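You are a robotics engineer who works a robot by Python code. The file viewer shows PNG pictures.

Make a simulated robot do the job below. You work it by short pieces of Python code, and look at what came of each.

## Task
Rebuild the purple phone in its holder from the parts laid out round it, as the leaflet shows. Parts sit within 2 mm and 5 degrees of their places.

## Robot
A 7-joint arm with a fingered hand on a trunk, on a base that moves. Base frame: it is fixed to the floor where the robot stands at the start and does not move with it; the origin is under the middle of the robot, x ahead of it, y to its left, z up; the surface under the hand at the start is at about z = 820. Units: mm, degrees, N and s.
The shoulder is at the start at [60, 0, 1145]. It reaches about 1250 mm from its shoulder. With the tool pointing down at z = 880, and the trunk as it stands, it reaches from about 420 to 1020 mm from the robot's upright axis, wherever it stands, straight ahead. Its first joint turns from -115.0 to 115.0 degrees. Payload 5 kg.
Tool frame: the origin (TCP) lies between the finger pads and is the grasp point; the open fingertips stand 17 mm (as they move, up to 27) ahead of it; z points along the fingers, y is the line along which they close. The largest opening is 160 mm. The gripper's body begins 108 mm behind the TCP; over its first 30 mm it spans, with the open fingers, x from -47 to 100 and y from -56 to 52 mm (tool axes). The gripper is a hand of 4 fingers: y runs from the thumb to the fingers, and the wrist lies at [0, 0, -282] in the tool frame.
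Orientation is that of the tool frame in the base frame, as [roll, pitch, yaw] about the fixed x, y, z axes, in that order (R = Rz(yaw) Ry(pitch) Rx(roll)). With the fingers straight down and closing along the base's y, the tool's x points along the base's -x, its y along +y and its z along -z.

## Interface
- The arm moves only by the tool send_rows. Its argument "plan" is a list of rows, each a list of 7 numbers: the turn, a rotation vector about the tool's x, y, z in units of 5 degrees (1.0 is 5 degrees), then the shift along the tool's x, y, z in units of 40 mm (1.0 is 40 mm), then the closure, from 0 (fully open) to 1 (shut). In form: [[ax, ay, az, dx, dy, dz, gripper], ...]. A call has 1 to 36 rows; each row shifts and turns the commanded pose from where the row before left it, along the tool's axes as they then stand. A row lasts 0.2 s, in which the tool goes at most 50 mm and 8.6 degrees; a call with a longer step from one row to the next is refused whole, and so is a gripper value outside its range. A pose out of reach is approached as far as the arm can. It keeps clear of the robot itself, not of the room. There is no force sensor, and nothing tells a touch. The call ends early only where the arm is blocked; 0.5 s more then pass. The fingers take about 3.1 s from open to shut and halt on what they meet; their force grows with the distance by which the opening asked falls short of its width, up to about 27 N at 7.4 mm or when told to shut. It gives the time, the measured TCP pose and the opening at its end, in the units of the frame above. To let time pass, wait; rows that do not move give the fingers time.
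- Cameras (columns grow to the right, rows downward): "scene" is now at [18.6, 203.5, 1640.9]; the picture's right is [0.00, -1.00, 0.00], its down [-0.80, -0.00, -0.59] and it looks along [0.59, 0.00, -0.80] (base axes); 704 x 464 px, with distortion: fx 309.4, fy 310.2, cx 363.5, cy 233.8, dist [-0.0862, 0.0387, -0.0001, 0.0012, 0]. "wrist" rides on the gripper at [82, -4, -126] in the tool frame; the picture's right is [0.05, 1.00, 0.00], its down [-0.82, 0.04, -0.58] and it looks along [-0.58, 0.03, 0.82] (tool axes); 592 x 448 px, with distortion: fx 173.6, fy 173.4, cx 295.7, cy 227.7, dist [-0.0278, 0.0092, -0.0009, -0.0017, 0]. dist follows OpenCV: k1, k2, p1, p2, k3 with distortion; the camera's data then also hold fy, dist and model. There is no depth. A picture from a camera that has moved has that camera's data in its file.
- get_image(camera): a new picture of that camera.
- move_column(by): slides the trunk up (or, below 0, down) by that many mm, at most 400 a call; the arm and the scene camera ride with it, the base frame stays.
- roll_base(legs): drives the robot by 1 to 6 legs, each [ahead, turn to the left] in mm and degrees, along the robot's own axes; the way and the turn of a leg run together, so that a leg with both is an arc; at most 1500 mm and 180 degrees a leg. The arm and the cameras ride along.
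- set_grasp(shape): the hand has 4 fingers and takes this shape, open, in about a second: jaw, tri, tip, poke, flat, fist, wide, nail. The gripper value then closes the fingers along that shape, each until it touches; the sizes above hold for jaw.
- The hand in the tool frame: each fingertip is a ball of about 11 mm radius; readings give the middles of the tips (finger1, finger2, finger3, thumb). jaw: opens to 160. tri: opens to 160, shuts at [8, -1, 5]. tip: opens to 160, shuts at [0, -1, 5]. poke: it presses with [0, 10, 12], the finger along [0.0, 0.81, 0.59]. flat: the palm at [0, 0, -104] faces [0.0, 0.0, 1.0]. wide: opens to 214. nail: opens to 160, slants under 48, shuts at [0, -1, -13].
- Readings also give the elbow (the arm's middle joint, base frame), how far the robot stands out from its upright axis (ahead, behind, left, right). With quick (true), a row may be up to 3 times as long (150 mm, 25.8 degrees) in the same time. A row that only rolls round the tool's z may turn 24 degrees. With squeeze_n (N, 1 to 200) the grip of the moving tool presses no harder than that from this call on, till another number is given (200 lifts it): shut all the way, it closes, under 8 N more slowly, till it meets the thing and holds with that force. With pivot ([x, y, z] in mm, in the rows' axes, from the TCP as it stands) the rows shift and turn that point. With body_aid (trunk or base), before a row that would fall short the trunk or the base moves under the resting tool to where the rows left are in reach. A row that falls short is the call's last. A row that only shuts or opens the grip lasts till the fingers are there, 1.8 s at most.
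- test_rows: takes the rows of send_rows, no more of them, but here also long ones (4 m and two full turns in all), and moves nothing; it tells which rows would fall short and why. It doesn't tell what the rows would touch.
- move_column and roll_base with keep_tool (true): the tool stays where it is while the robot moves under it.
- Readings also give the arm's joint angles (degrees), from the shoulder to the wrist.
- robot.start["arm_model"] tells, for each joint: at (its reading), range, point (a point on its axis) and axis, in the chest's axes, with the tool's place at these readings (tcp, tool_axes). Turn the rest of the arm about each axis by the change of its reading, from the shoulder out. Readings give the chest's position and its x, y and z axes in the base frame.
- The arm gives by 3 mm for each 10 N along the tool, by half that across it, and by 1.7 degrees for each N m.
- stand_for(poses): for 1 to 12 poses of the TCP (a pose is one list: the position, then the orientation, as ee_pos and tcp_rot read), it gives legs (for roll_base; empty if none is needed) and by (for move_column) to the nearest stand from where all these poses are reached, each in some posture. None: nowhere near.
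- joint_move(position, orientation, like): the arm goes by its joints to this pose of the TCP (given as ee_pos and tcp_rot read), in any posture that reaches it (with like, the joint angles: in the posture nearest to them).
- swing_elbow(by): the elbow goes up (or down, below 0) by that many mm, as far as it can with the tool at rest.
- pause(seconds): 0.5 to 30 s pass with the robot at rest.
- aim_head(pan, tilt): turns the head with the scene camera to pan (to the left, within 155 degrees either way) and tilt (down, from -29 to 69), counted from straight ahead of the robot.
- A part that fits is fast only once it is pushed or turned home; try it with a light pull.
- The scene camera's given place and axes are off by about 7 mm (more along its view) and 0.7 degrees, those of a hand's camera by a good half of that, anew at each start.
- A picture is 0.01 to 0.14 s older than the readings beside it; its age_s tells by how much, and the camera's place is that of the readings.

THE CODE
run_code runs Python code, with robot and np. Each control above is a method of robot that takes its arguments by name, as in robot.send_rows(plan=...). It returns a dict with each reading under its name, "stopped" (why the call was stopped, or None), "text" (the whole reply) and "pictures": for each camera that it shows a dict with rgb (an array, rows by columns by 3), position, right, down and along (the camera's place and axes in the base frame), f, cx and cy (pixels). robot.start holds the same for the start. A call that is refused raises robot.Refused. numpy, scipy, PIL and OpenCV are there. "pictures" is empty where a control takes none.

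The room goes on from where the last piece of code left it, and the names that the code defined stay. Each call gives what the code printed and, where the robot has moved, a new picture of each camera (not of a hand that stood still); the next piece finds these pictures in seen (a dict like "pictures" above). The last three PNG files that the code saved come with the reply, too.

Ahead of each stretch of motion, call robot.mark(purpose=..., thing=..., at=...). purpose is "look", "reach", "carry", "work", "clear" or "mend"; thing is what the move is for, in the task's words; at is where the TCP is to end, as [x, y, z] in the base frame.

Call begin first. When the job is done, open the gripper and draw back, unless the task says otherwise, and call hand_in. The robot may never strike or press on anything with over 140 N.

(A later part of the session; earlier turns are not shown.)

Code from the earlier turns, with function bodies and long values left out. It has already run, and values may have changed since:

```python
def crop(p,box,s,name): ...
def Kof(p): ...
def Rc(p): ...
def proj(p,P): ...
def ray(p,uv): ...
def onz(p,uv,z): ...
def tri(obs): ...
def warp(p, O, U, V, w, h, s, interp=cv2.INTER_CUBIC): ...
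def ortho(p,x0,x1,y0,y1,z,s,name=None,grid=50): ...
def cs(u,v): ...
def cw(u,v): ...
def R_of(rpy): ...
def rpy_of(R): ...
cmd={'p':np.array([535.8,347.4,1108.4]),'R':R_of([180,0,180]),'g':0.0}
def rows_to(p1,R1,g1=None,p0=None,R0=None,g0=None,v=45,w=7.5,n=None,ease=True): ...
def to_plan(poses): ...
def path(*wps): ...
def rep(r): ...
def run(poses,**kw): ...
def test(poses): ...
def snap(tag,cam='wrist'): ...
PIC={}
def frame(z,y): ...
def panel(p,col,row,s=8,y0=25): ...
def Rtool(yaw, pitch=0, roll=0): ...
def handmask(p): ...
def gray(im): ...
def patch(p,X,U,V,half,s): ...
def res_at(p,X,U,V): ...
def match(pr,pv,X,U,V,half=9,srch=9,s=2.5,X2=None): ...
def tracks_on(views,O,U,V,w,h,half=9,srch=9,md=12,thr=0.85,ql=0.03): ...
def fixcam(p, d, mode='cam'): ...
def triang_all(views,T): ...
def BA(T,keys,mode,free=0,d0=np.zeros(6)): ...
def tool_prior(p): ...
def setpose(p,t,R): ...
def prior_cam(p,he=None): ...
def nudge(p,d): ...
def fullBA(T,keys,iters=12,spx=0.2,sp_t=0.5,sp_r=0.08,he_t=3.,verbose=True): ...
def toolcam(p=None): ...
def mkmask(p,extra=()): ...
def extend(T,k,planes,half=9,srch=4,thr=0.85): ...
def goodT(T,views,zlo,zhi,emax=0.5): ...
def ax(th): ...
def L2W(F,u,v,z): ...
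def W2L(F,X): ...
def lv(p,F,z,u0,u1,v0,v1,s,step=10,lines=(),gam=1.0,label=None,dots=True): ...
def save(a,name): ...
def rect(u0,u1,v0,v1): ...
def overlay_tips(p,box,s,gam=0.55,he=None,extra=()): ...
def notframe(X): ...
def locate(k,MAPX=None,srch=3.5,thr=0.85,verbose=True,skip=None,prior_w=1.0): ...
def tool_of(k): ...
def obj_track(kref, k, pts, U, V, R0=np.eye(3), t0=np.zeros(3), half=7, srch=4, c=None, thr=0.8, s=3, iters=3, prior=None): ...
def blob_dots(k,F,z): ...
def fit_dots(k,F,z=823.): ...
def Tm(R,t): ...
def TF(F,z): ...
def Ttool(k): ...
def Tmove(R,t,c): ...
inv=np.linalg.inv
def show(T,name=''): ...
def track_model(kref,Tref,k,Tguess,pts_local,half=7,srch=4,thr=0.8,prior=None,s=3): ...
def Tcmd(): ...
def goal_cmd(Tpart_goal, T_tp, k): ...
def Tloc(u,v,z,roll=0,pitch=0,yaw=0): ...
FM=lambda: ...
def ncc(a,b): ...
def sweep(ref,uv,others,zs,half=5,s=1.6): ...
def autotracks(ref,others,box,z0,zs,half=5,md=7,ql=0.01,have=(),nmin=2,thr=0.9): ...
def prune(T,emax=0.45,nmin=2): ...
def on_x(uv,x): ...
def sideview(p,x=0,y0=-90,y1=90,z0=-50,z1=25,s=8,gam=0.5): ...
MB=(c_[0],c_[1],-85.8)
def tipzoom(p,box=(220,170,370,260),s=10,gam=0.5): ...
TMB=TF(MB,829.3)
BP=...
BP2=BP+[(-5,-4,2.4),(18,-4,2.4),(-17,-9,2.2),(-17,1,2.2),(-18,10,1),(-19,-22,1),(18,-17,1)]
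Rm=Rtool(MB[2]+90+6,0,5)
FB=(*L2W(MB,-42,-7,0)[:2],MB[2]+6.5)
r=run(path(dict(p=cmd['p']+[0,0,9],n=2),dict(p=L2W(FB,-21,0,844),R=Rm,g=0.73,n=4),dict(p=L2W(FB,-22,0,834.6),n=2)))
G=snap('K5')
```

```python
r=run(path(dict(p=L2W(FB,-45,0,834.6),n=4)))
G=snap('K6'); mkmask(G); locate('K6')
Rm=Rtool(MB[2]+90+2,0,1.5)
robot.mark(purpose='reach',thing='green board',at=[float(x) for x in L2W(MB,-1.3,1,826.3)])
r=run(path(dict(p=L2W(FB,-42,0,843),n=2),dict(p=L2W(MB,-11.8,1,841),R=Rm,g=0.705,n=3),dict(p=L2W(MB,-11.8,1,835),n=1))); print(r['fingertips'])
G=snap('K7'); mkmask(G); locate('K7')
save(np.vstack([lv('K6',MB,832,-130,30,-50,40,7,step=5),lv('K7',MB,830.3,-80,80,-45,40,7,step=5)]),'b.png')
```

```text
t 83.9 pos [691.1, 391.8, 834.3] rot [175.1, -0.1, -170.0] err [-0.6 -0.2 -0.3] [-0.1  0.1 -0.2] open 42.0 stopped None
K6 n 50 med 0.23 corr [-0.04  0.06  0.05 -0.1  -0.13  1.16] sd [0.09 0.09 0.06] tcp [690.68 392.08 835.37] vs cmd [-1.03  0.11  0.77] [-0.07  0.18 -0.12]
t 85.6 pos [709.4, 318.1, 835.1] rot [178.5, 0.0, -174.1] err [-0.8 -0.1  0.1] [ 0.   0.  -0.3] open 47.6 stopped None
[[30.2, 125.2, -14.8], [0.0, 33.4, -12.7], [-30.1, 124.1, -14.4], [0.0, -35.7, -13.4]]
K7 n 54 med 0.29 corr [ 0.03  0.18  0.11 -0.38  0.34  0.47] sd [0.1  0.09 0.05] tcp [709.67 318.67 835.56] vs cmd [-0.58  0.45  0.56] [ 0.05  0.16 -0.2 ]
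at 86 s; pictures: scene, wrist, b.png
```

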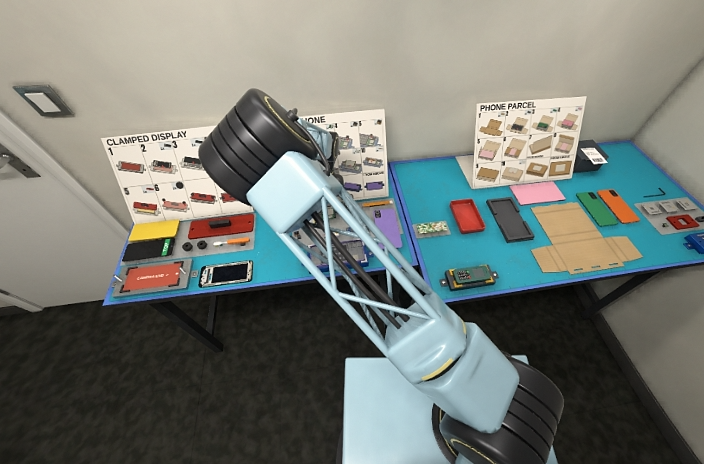

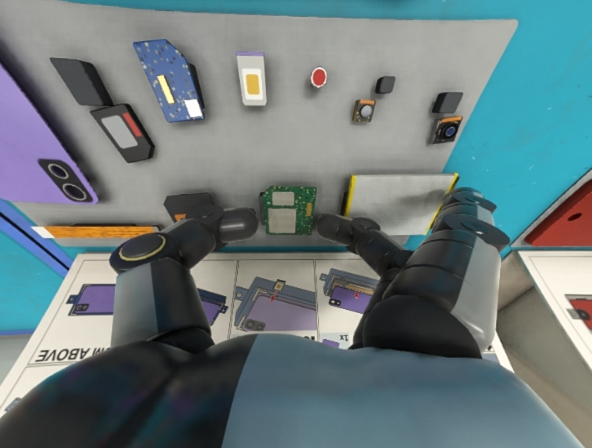

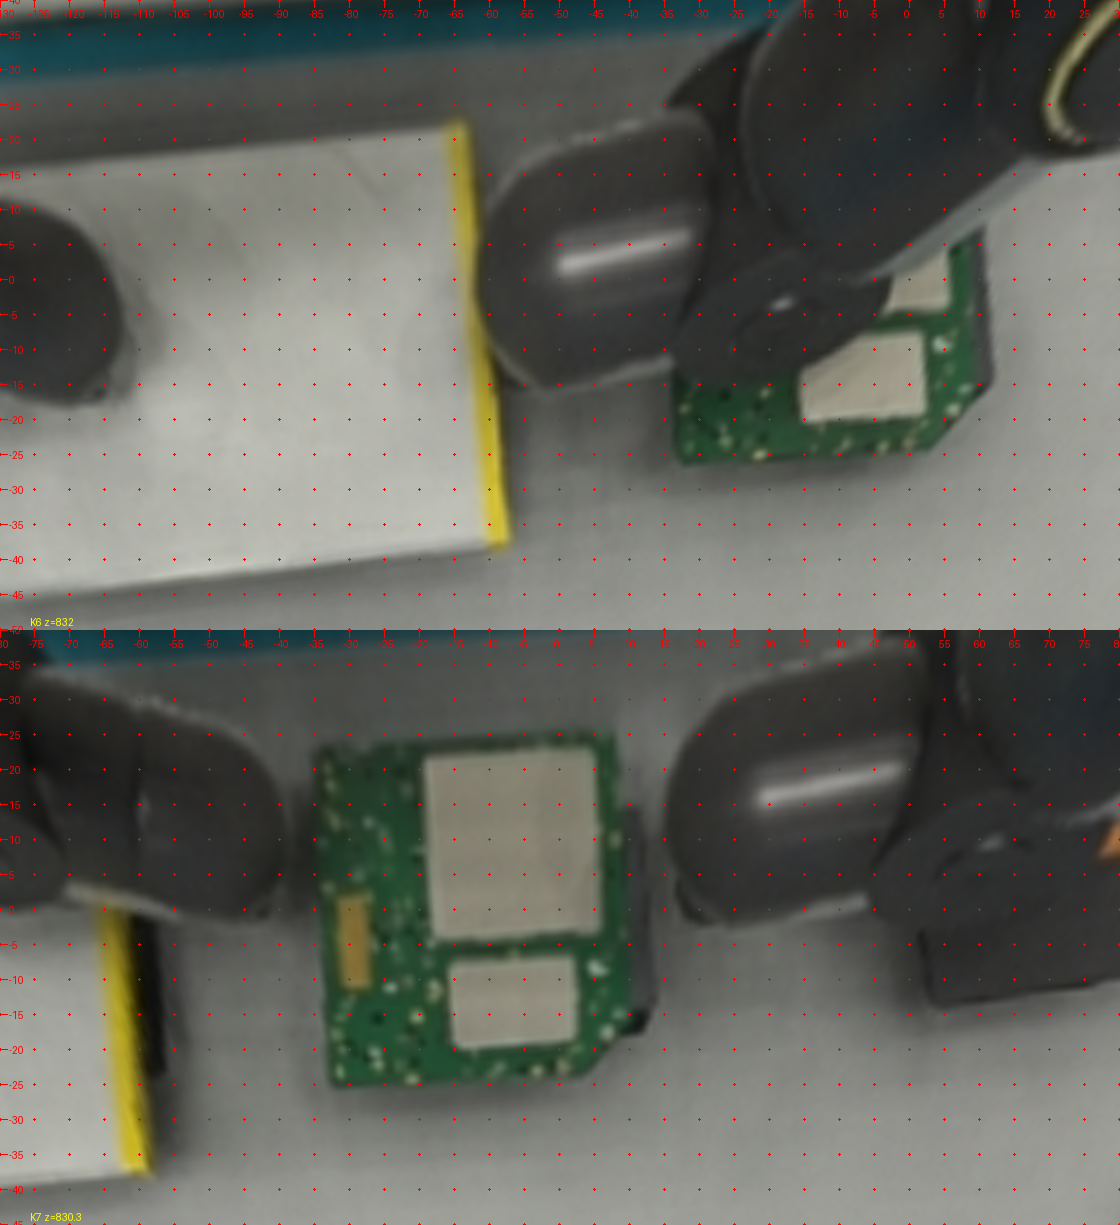

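```python
Rm=Rtool(MB[2]+90+2.9,0,1.3)
r=run(path(dict(p=L2W(MB,-11.3,1.2,825.9),R=Rm,n=3),dict(p=L2W(MB,-0.8,1.7,825.9),n=3)))
G=snap('K8'); mkmask(G); locate('K8')
r=run([(cmd['p'],cmd['R'],0.87)],squeeze_n=5); print(r['fingertips'])
G=snap('K9'); mkmask(G); locate('K9')
for k in ('K8','K9'):
    T=track_model('J2',TMB,k,TMB@Tloc(-3,0,0,0,0,2.9),BP,half=4,srch=6,thr=0.6); show(inv(TMB)@T,'board')
save(np.vstack([tipzoom(PIC['K8'],(210,170,380,260),8),tipzoom(G,(210,170,380,260),8)]),'a.png')
```

```text
t 87.5 pos [710.7, 306.6, 826.7] rot [178.5, -0.1, -173.1] err [-1.1 -0.7  0.8] [ 0.2  0.1 -0.2] open 47.5 stopped None
K8 n 50 med 0.41 corr [0.04 0.11 0.07 0.84 0.03 0.61] sd [0.09 0.08 0.05] tcp [711.11 307.17 827.05] vs cmd [-0.64 -0.13  1.15] [ 0.27  0.2  -0.12]
t 89.3 pos [711.3, 308.0, 827.1] rot [178.3, -0.2, -172.9] err [-0.5  0.7  1.2] [ 0.4  0.2 -0. ] open 30.4 stopped None
[[30.4, 118.4, -8.5], [-0.5, 21.3, -13.1], [-29.7, 112.3, -6.2], [-0.2, -27.8, -15.3]]
K9 n 52 med 0.43 corr [ 0.09  0.02  0.    0.19 -0.46  0.15] sd [0.09 0.09 0.06] tcp [710.73 307.69 828.06] vs cmd [-1.02  0.39  2.16] [0.53 0.29 0.05]
K8 n 11 rms 0.13 rot [-7.67  1.16  2.54] t [-0.27  6.37  1.58] sd [0.89 1.07 0.45 0.32 0.09 0.63]
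board [-6.79  0.14  1.1 ] [-1.9  -7.53  2.67]
K9 n 11 rms 0.23 rot [-17.96   0.07   6.15] t [0.33 3.28 3.69] sd [0.99 1.1  0.59 0.44 0.11 0.85]
board [-4.26  0.47  3.14] [ -2.43 -17.79   6.58]
at 90 s; pictures: scene, wrist, a.png
```

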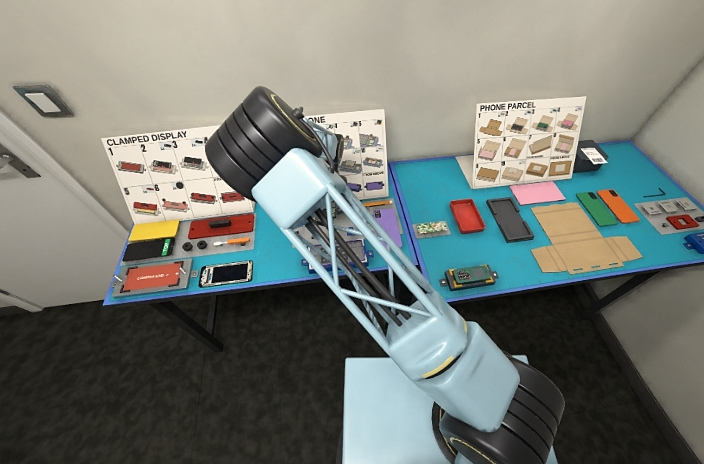

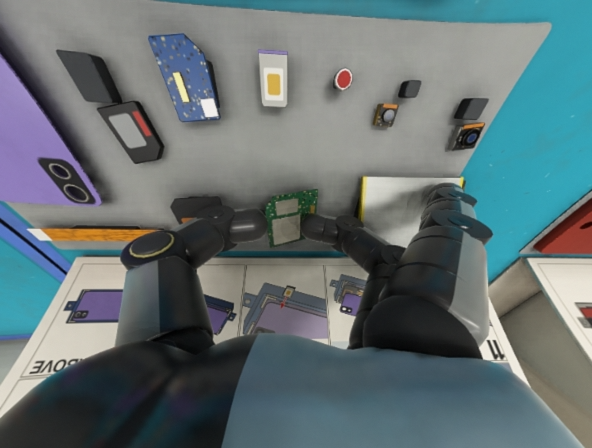

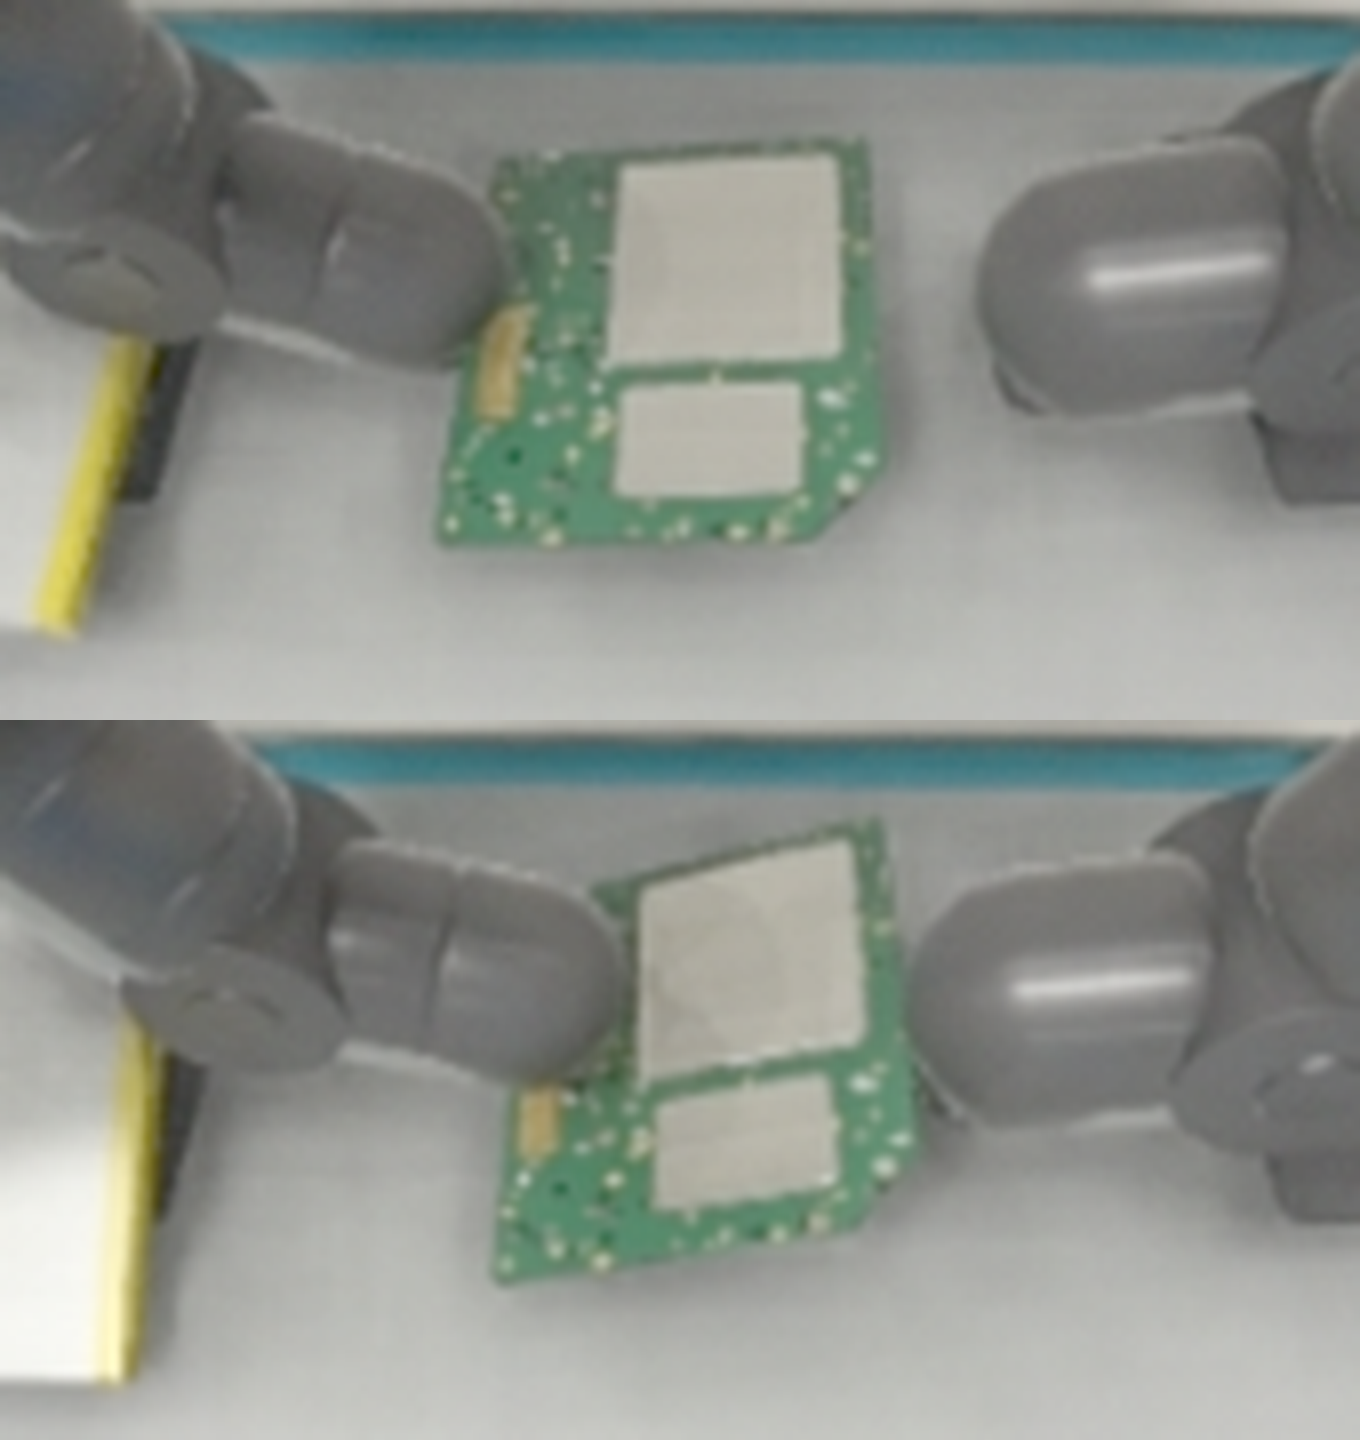

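```python
G=snap('K10'); mkmask(G); locate('K10')
save(np.vstack([lv('K8',MB,834,-160,60,-60,45,6,step=10),lv('K10',MB,834,-160,60,-60,45,6,step=10)]),'b.png')
S=snap('S2','scene'); crop(S,(270,170,420,260),9,'a.png')
```

```text
K10 n 50 med 0.35 corr [ 0.01 -0.03 -0.01  0.72 -0.56  0.95] sd [0.1  0.08 0.06] tcp [710.93 307.43 829.32] vs cmd [-0.83  0.13  3.42] [ 0.38  0.14 -0.05]
at 95 s; pictures: b.png, a.png
```

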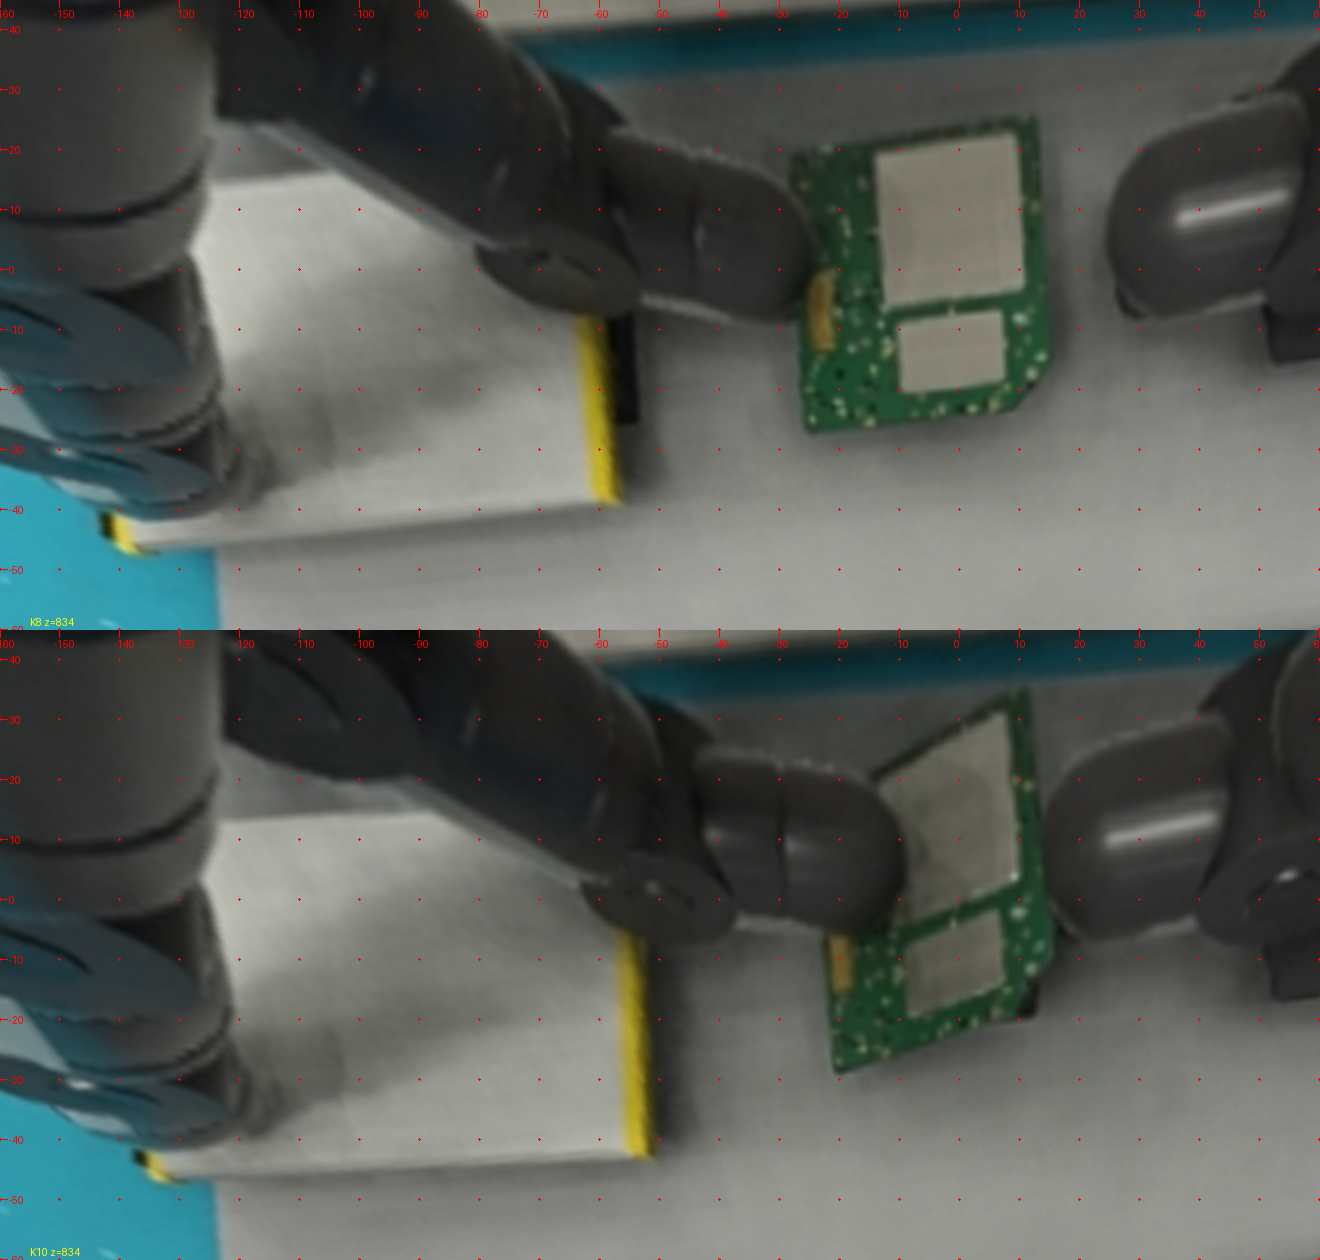

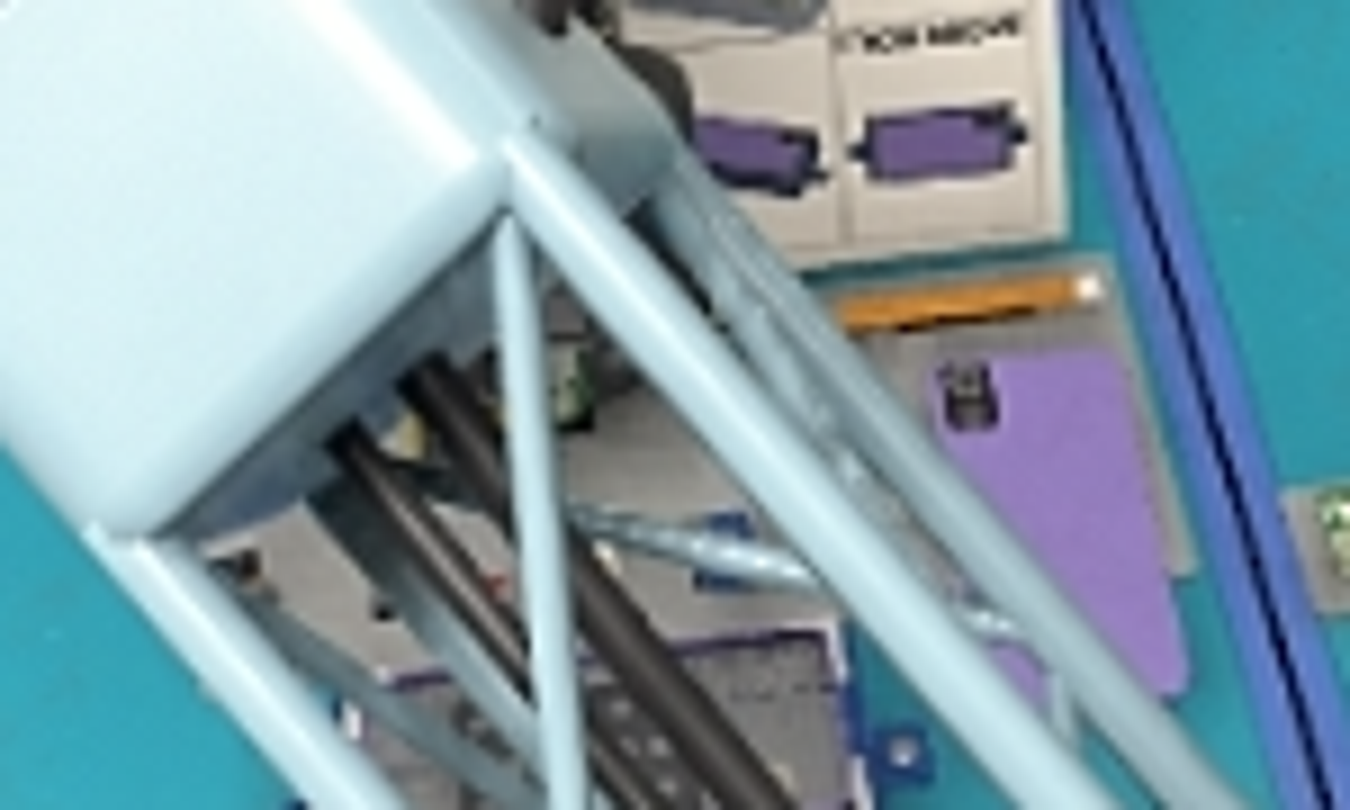

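```python
robot.mark(purpose='mend',thing='green board',at=[float(x) for x in cmd['p']+[0,0,14]])
r=run([(cmd['p']+[0,0,3],cmd['R'],0.80),(cmd['p']+[0,0,5],cmd['R'],0.72),(cmd['p']+[0,0,10],cmd['R'],0.70),(cmd['p']+[0,0,14],cmd['R'],0.70)]); print(r['fingertips'])
G=snap('K11'); mkmask(G); locate('K11')
T=track_model('J2',TMB,'K11',TMB@Tloc(-3,0,0,0,0,6),BP2,half=4,srch=6,thr=0.6); show(inv(TMB)@T,'board')
save(np.vstack([lv('K11',MB,830.3,-160,60,-60,45,6,step=10)]),'b.png')
save(tipzoom(G,(225,190,355,250),12,gam=0.45),'a.png')
```

```text
t 96.4 pos [711.6, 307.2, 839.2] rot [178.5, 0.0, -173.1] err [-0.2 -0.1 -0.7] [ 0.2  0.  -0.2] open 48.2 stopped None
[[29.4, 125.3, -14.3], [0.4, 34.7, -10.7], [-29.7, 122.3, -12.2], [-0.1, -34.4, -13.7]]
K11 n 58 med 0.33 corr [ 0.02  0.06  0.02  0.37 -0.14  0.49] sd [0.11 0.09 0.06] tcp [711.18 306.69 840.39] vs cmd [-0.57 -0.61  0.49] [ 0.18  0.13 -0.09]
K11 n 18 rms 0.12 rot [-0.23  0.99  4.55] t [-0.07  5.88 -0.13] sd [0.79 0.66 0.36 0.18 0.06 0.37]
board [-6.78  0.47 -0.33] [-1.01 -0.12  4.56]
at 97 s; pictures: scene, wrist, b.png, a.png
```

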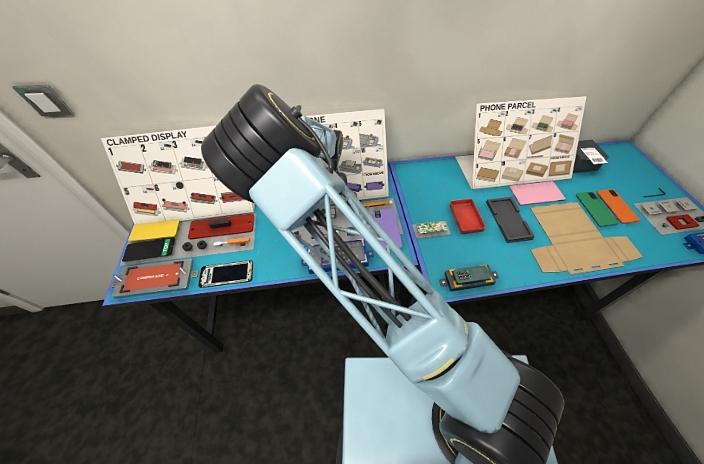

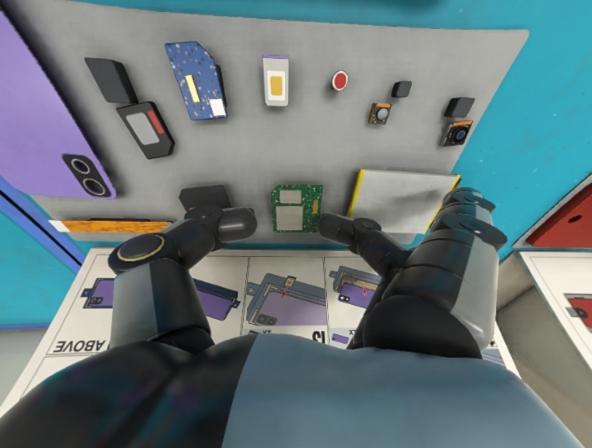

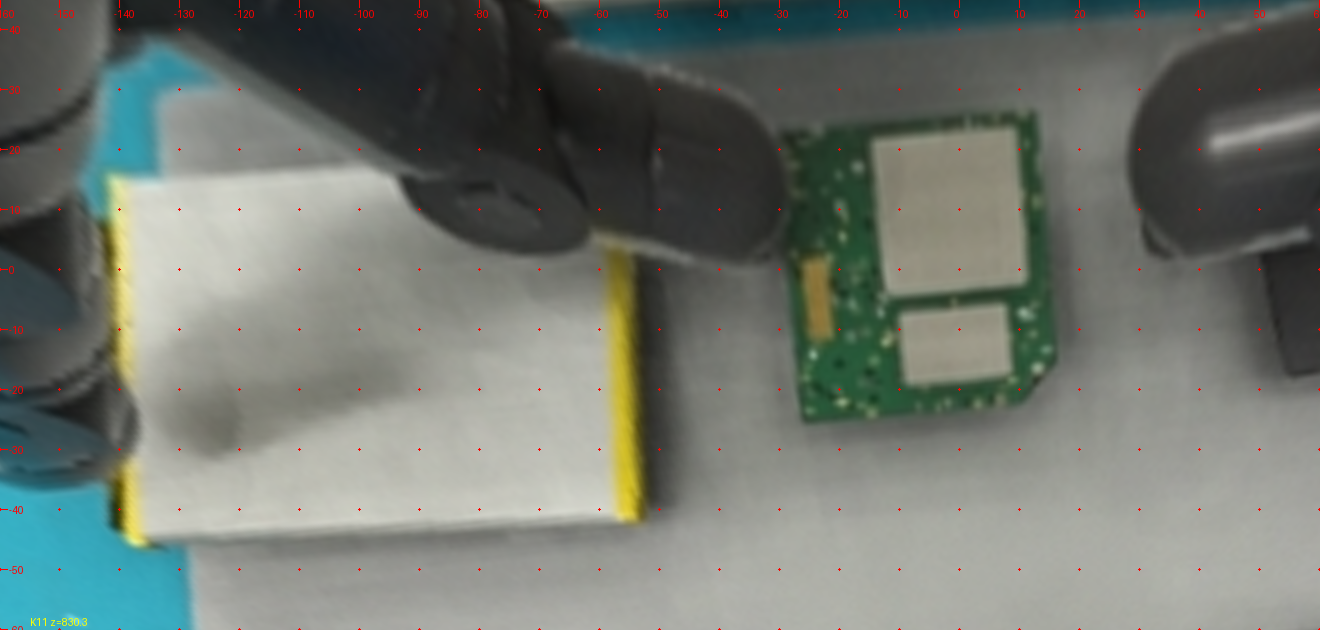

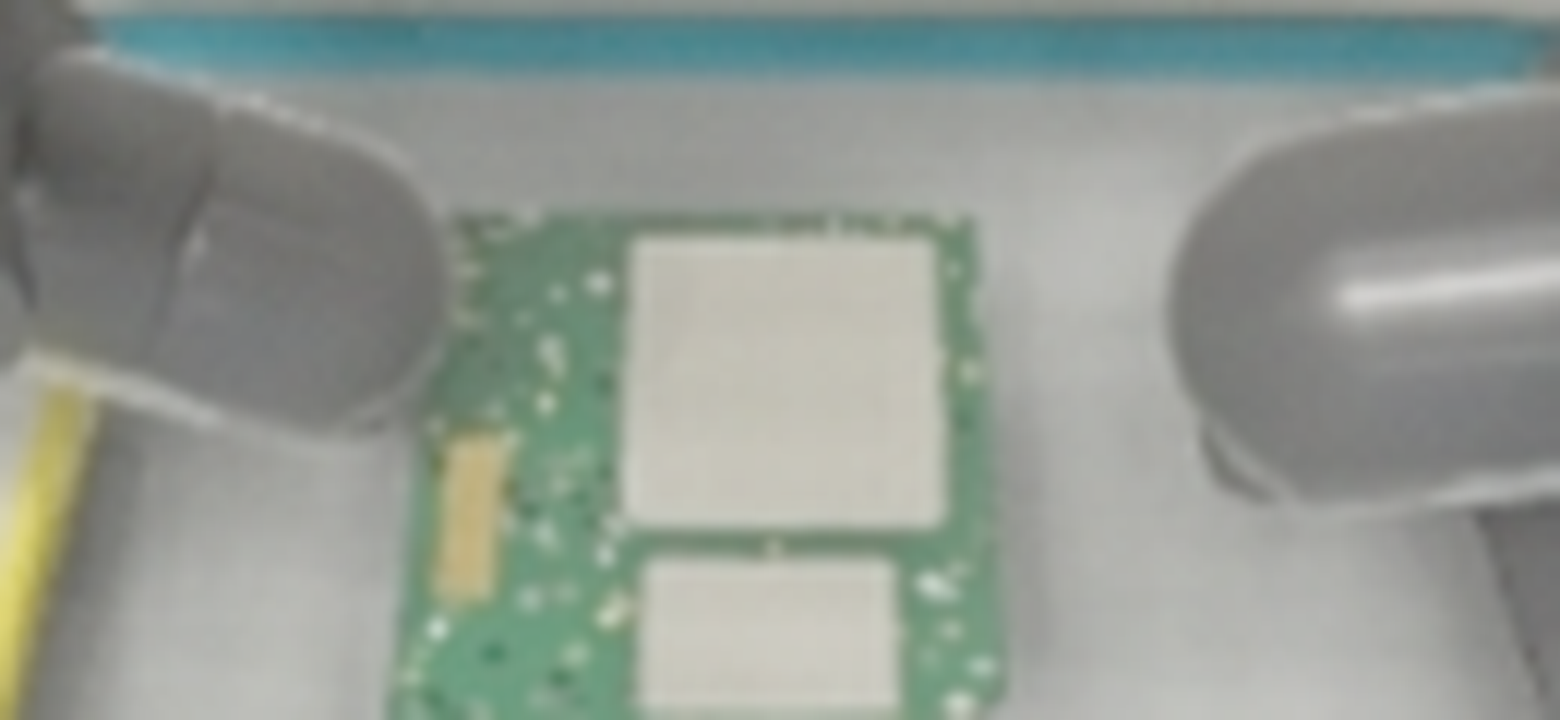

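```python
Rm=Rtool(MB[2]+90+2,-6,1.5)
robot.mark(purpose='reach',thing='green board',at=[float(x) for x in L2W(MB,-1.3,3,824.0)])
r=run(path(dict(p=L2W(MB,-6.0,3.2,834),R=Rm,g=0.715,n=2),dict(p=L2W(MB,-6.0,3.2,824.2),n=3))); print(r['fingertips'])
G=snap('K12'); mkmask(G); locate('K12')
T=track_model('J2',TMB,'K12',TMB@Tloc(-6.8,0.5,0,0,0,4.5),BP,half=4,srch=4,thr=0.6); show(inv(TMB)@T,'board')
save(tipzoom(G,(210,170,380,260),8),'a.png')
```

```text
t 98.4 pos [712.7, 313.3, 824.9] rot [178.6, -5.9, -173.8] err [-0.2  0.7  0.7] [-0.1 -0.1  0. ] open 48.0 stopped None
[[29.8, 124.7, -14.8], [-0.2, 32.8, -12.2], [-30.1, 124.9, -14.7], [-0.3, -36.2, -13.4]]
K12 n 52 med 0.48 corr [ 0.06  0.05  0.04  0.65 -0.16  0.23] sd [0.11 0.09 0.06] tcp [712.67 313.14 826.15] vs cmd [-0.2   0.54  1.95] [ 0.08 -0.09  0.06]
K12 n 11 rms 0.09 rot [-0.66 -0.29  4.58] t [ 0.21  5.65 -0.41] sd [1.02 1.54 0.35 0.16 0.04 0.41]
board [-6.77  0.58 -0.35] [ 0.21 -0.69  4.58]
at 98 s; pictures: scene, wrist, a.png
```

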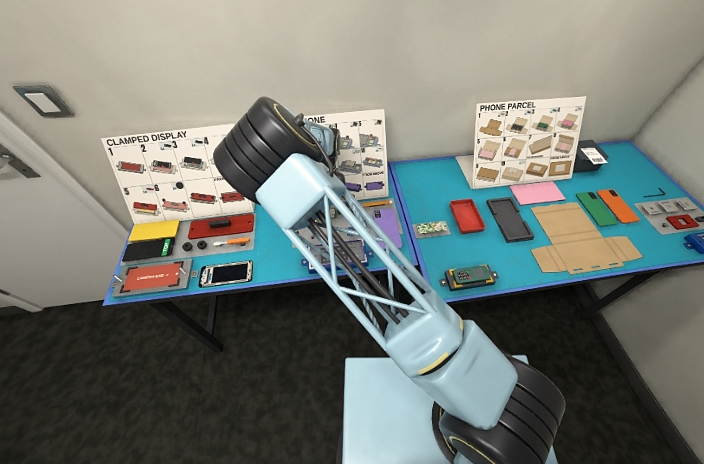

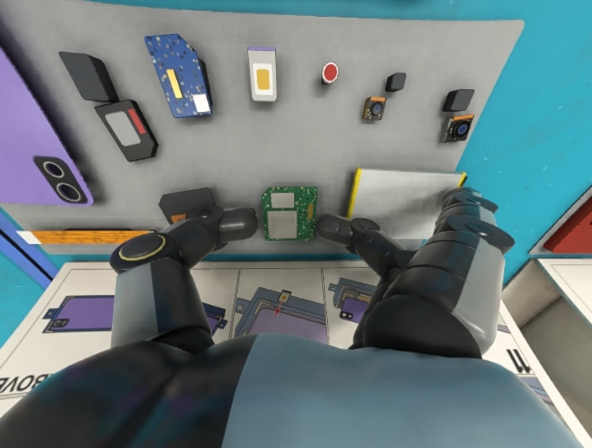

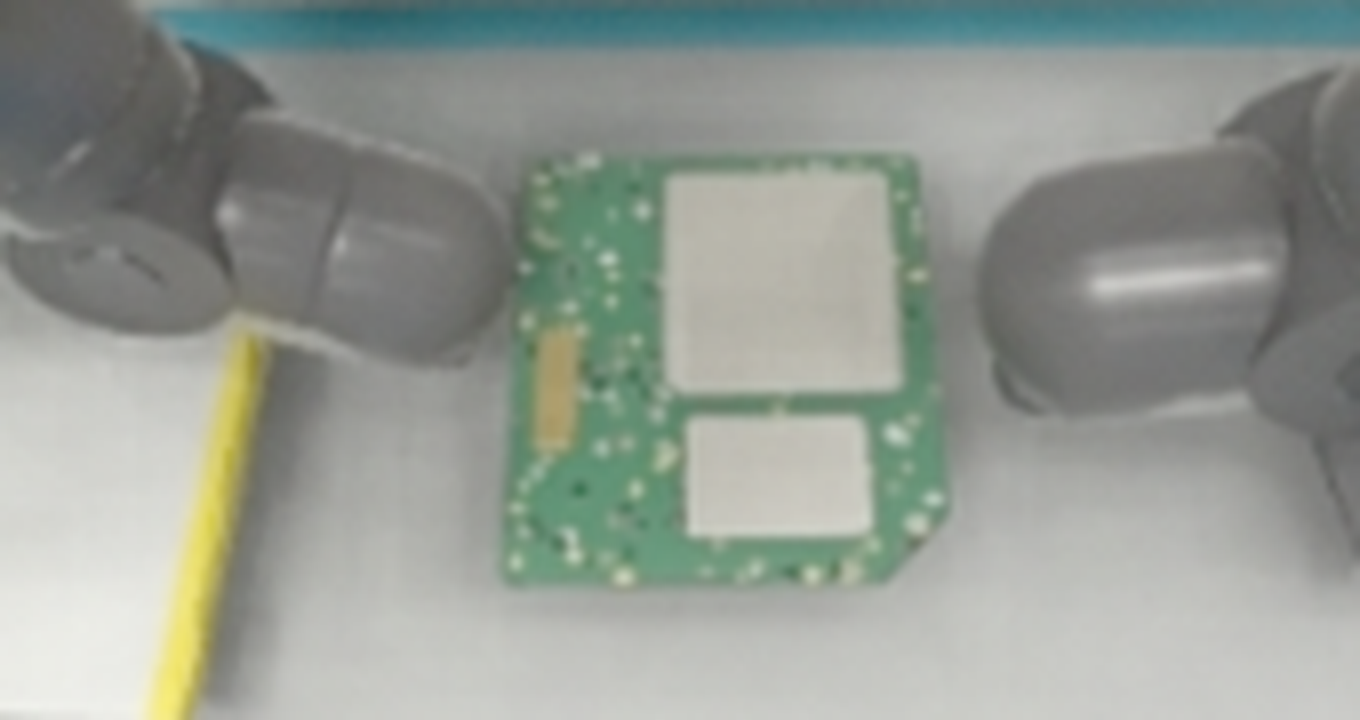

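```python
save(np.vstack([np.hstack([lv(k,MB,834.3,-145,-40,-55,25,7,step=10,gam=.7),lv(k,MB,830.6,40,110,-35,45,7,step=10,gam=.6)]) for k in ('K11','K12')]),'a.png')
```

```text
at 98 s; pictures: a.png
```

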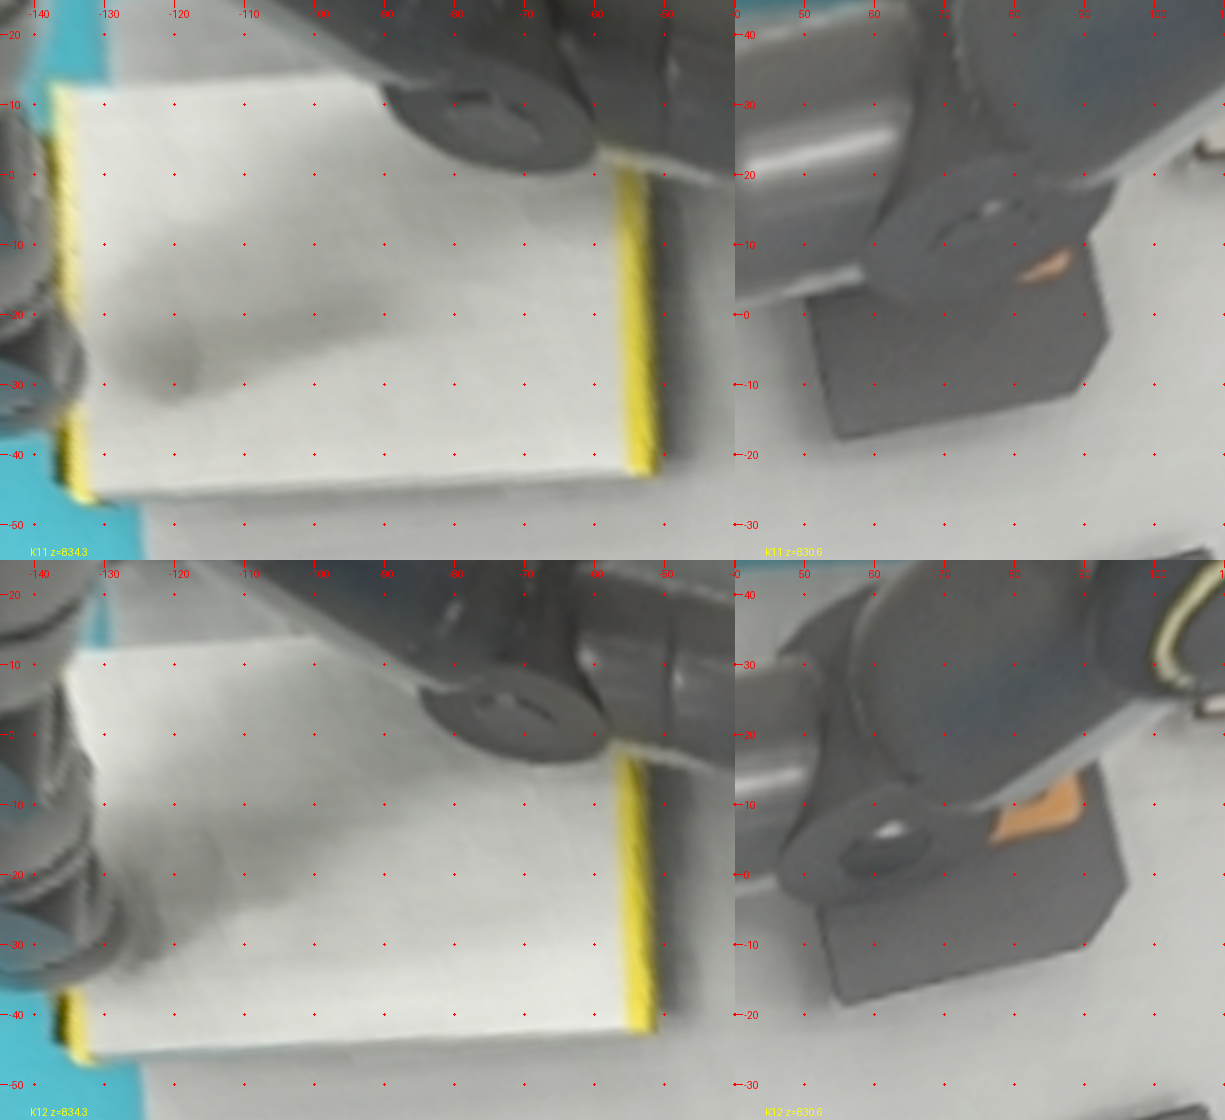

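```python
r=run(path(dict(p=L2W(MB,-2.0,3.2,824.2),n=2))); print(r['fingertips'])
G=snap('K13'); mkmask(G); locate('K13')
T=track_model('J2',TMB,'K13',TMB@Tloc(-6.8,0.5,0,0,0,4.5),BP,half=4,srch=4,thr=0.6); show(inv(TMB)@T,'board')
save(tipzoom(G,(210,170,380,260),8),'a.png')
```

```text
t 99.2 pos [711.6, 309.1, 824.6] rot [178.7, -5.8, -173.9] err [-1.6  0.5  0.4] [-0.2 -0.2 -0.1] open 47.4 stopped None
[[29.8, 124.7, -14.8], [-0.2, 33.5, -11.2], [-30.1, 124.9, -14.7], [0.3, -35.6, -14.3]]
K13 n 49 med 0.45 corr [0.01 0.07 0.08 0.55 0.35 0.64] sd [0.11 0.08 0.06] tcp [712.32 309.58 825.91] vs cmd [-0.84  0.97  1.71] [-0.17 -0.15  0.05]
K13 n 11 rms 0.06 rot [-2.54  2.47  4.41] t [0.01 4.59 0.56] sd [0.89 1.11 0.35 0.16 0.05 0.43]
board [-5.63  0.21 -0.14] [-2.74 -2.25  4.46]
at 99 s; pictures: scene, wrist, a.png
```

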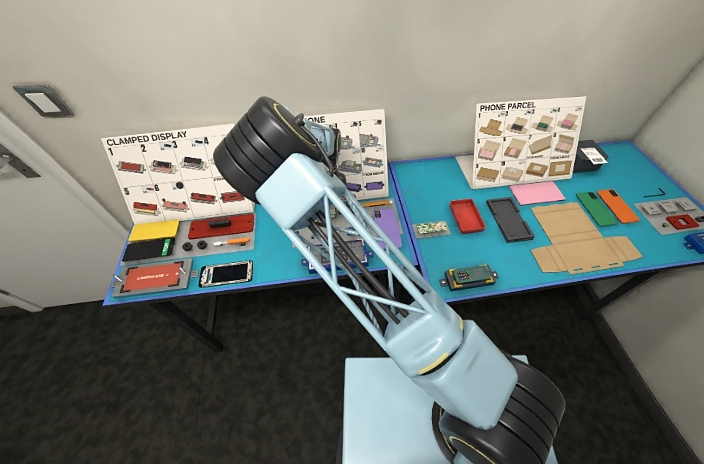

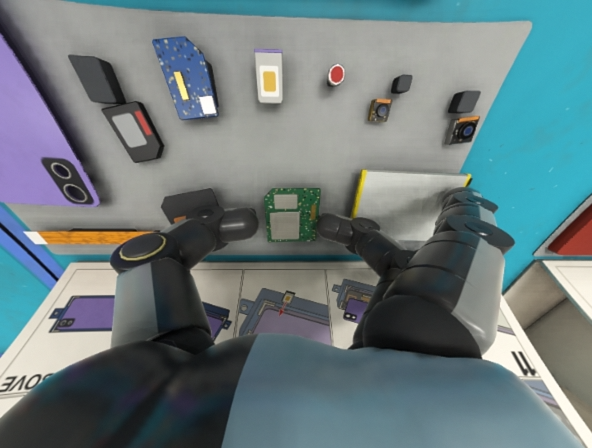

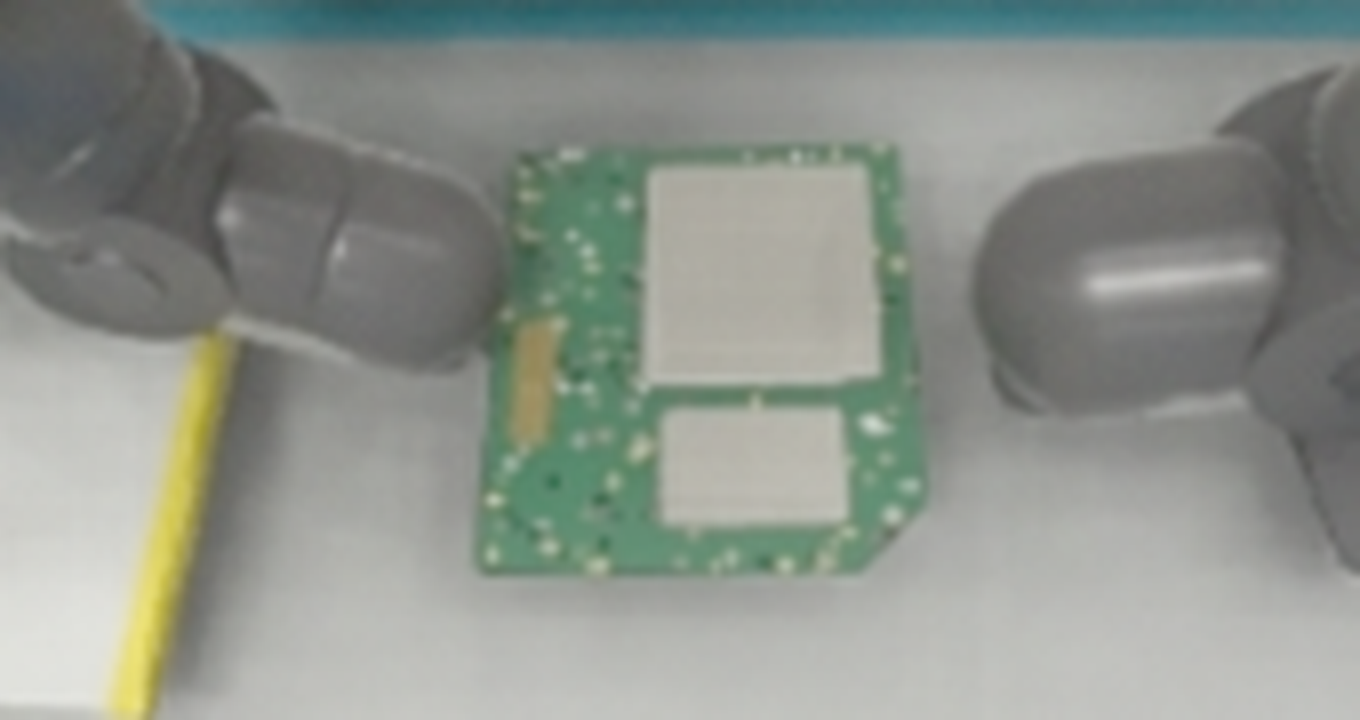

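```python
Rm=Rtool(MB[2]+90+2,-7.5,0.3)
r=run(path(dict(p=L2W(MB,-1.2,3.4,824.0),R=Rm,n=2)))
G=snap('K14'); mkmask(G); locate('K14')
T=track_model('J2',TMB,'K14',TMB@Tloc(-5,0.5,0,0,0,4.5),BP,half=4,srch=4,thr=0.6); show(inv(TMB)@T,'board')
r=run([(cmd['p'],cmd['R'],0.77)],squeeze_n=2); print(r['fingertips'])
G=snap('K15'); mkmask(G); locate('K15')
T=track_model('J2',TMB,'K15',T,BP,half=4,srch=5,thr=0.6); show(inv(TMB)@T,'board')
save(np.vstack([tipzoom(PIC['K14'],(210,170,380,260),8),tipzoom(G,(210,170,380,260),8)]),'a.png')
```

```text
t 103.4 pos [713.7, 308.0, 825.0] rot [179.6, -7.7, -173.8] err [0.3 0.2 1. ] [ 0.1  0.2 -0. ] open 47.3 stopped None
K14 n 49 med 0.55 corr [ 0.09  0.09  0.05  0.19 -0.35  0.27] sd [0.09 0.08 0.05] tcp [713.12 308.15 825.73] vs cmd [-0.3   0.32  1.73] [ 0.22  0.32 -0.  ]
K14 n 11 rms 0.08 rot [-3.32  1.72  3.3 ] t [0.18 3.26 0.67] sd [1.07 1.32 0.37 0.16 0.05 0.47]
board [-3.98  0.33  0.15] [-2.05 -3.13  3.36]
t 105.7 pos [713.3, 308.4, 825.0] rot [179.4, -7.7, -173.9] err [-0.1  0.6  1. ] [ 0.3  0.2 -0.1] open 38.8 stopped None
[[30.0, 123.1, -12.6], [0.0, 29.6, -12.2], [-29.5, 118.3, -9.3], [-0.1, -31.7, -14.3]]
K15 n 57 med 0.68 corr [ 0.05  0.18  0.05  0.88  0.36 -0.16] sd [0.1  0.08 0.05] tcp [713.  308.8 825.7] vs cmd [-0.41  0.97  1.7 ] [ 0.44  0.42 -0.07]
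K15 n 11 rms 0.09 rot [-0.54  0.57 -0.59] t [-0.56  0.95 -0.35] sd [1.08 1.64 0.34 0.14 0.04 0.42]
board [-0.83 -0.51 -0.5 ] [-0.6  -0.5  -0.59]
at 106 s; pictures: scene, wrist, a.png
```

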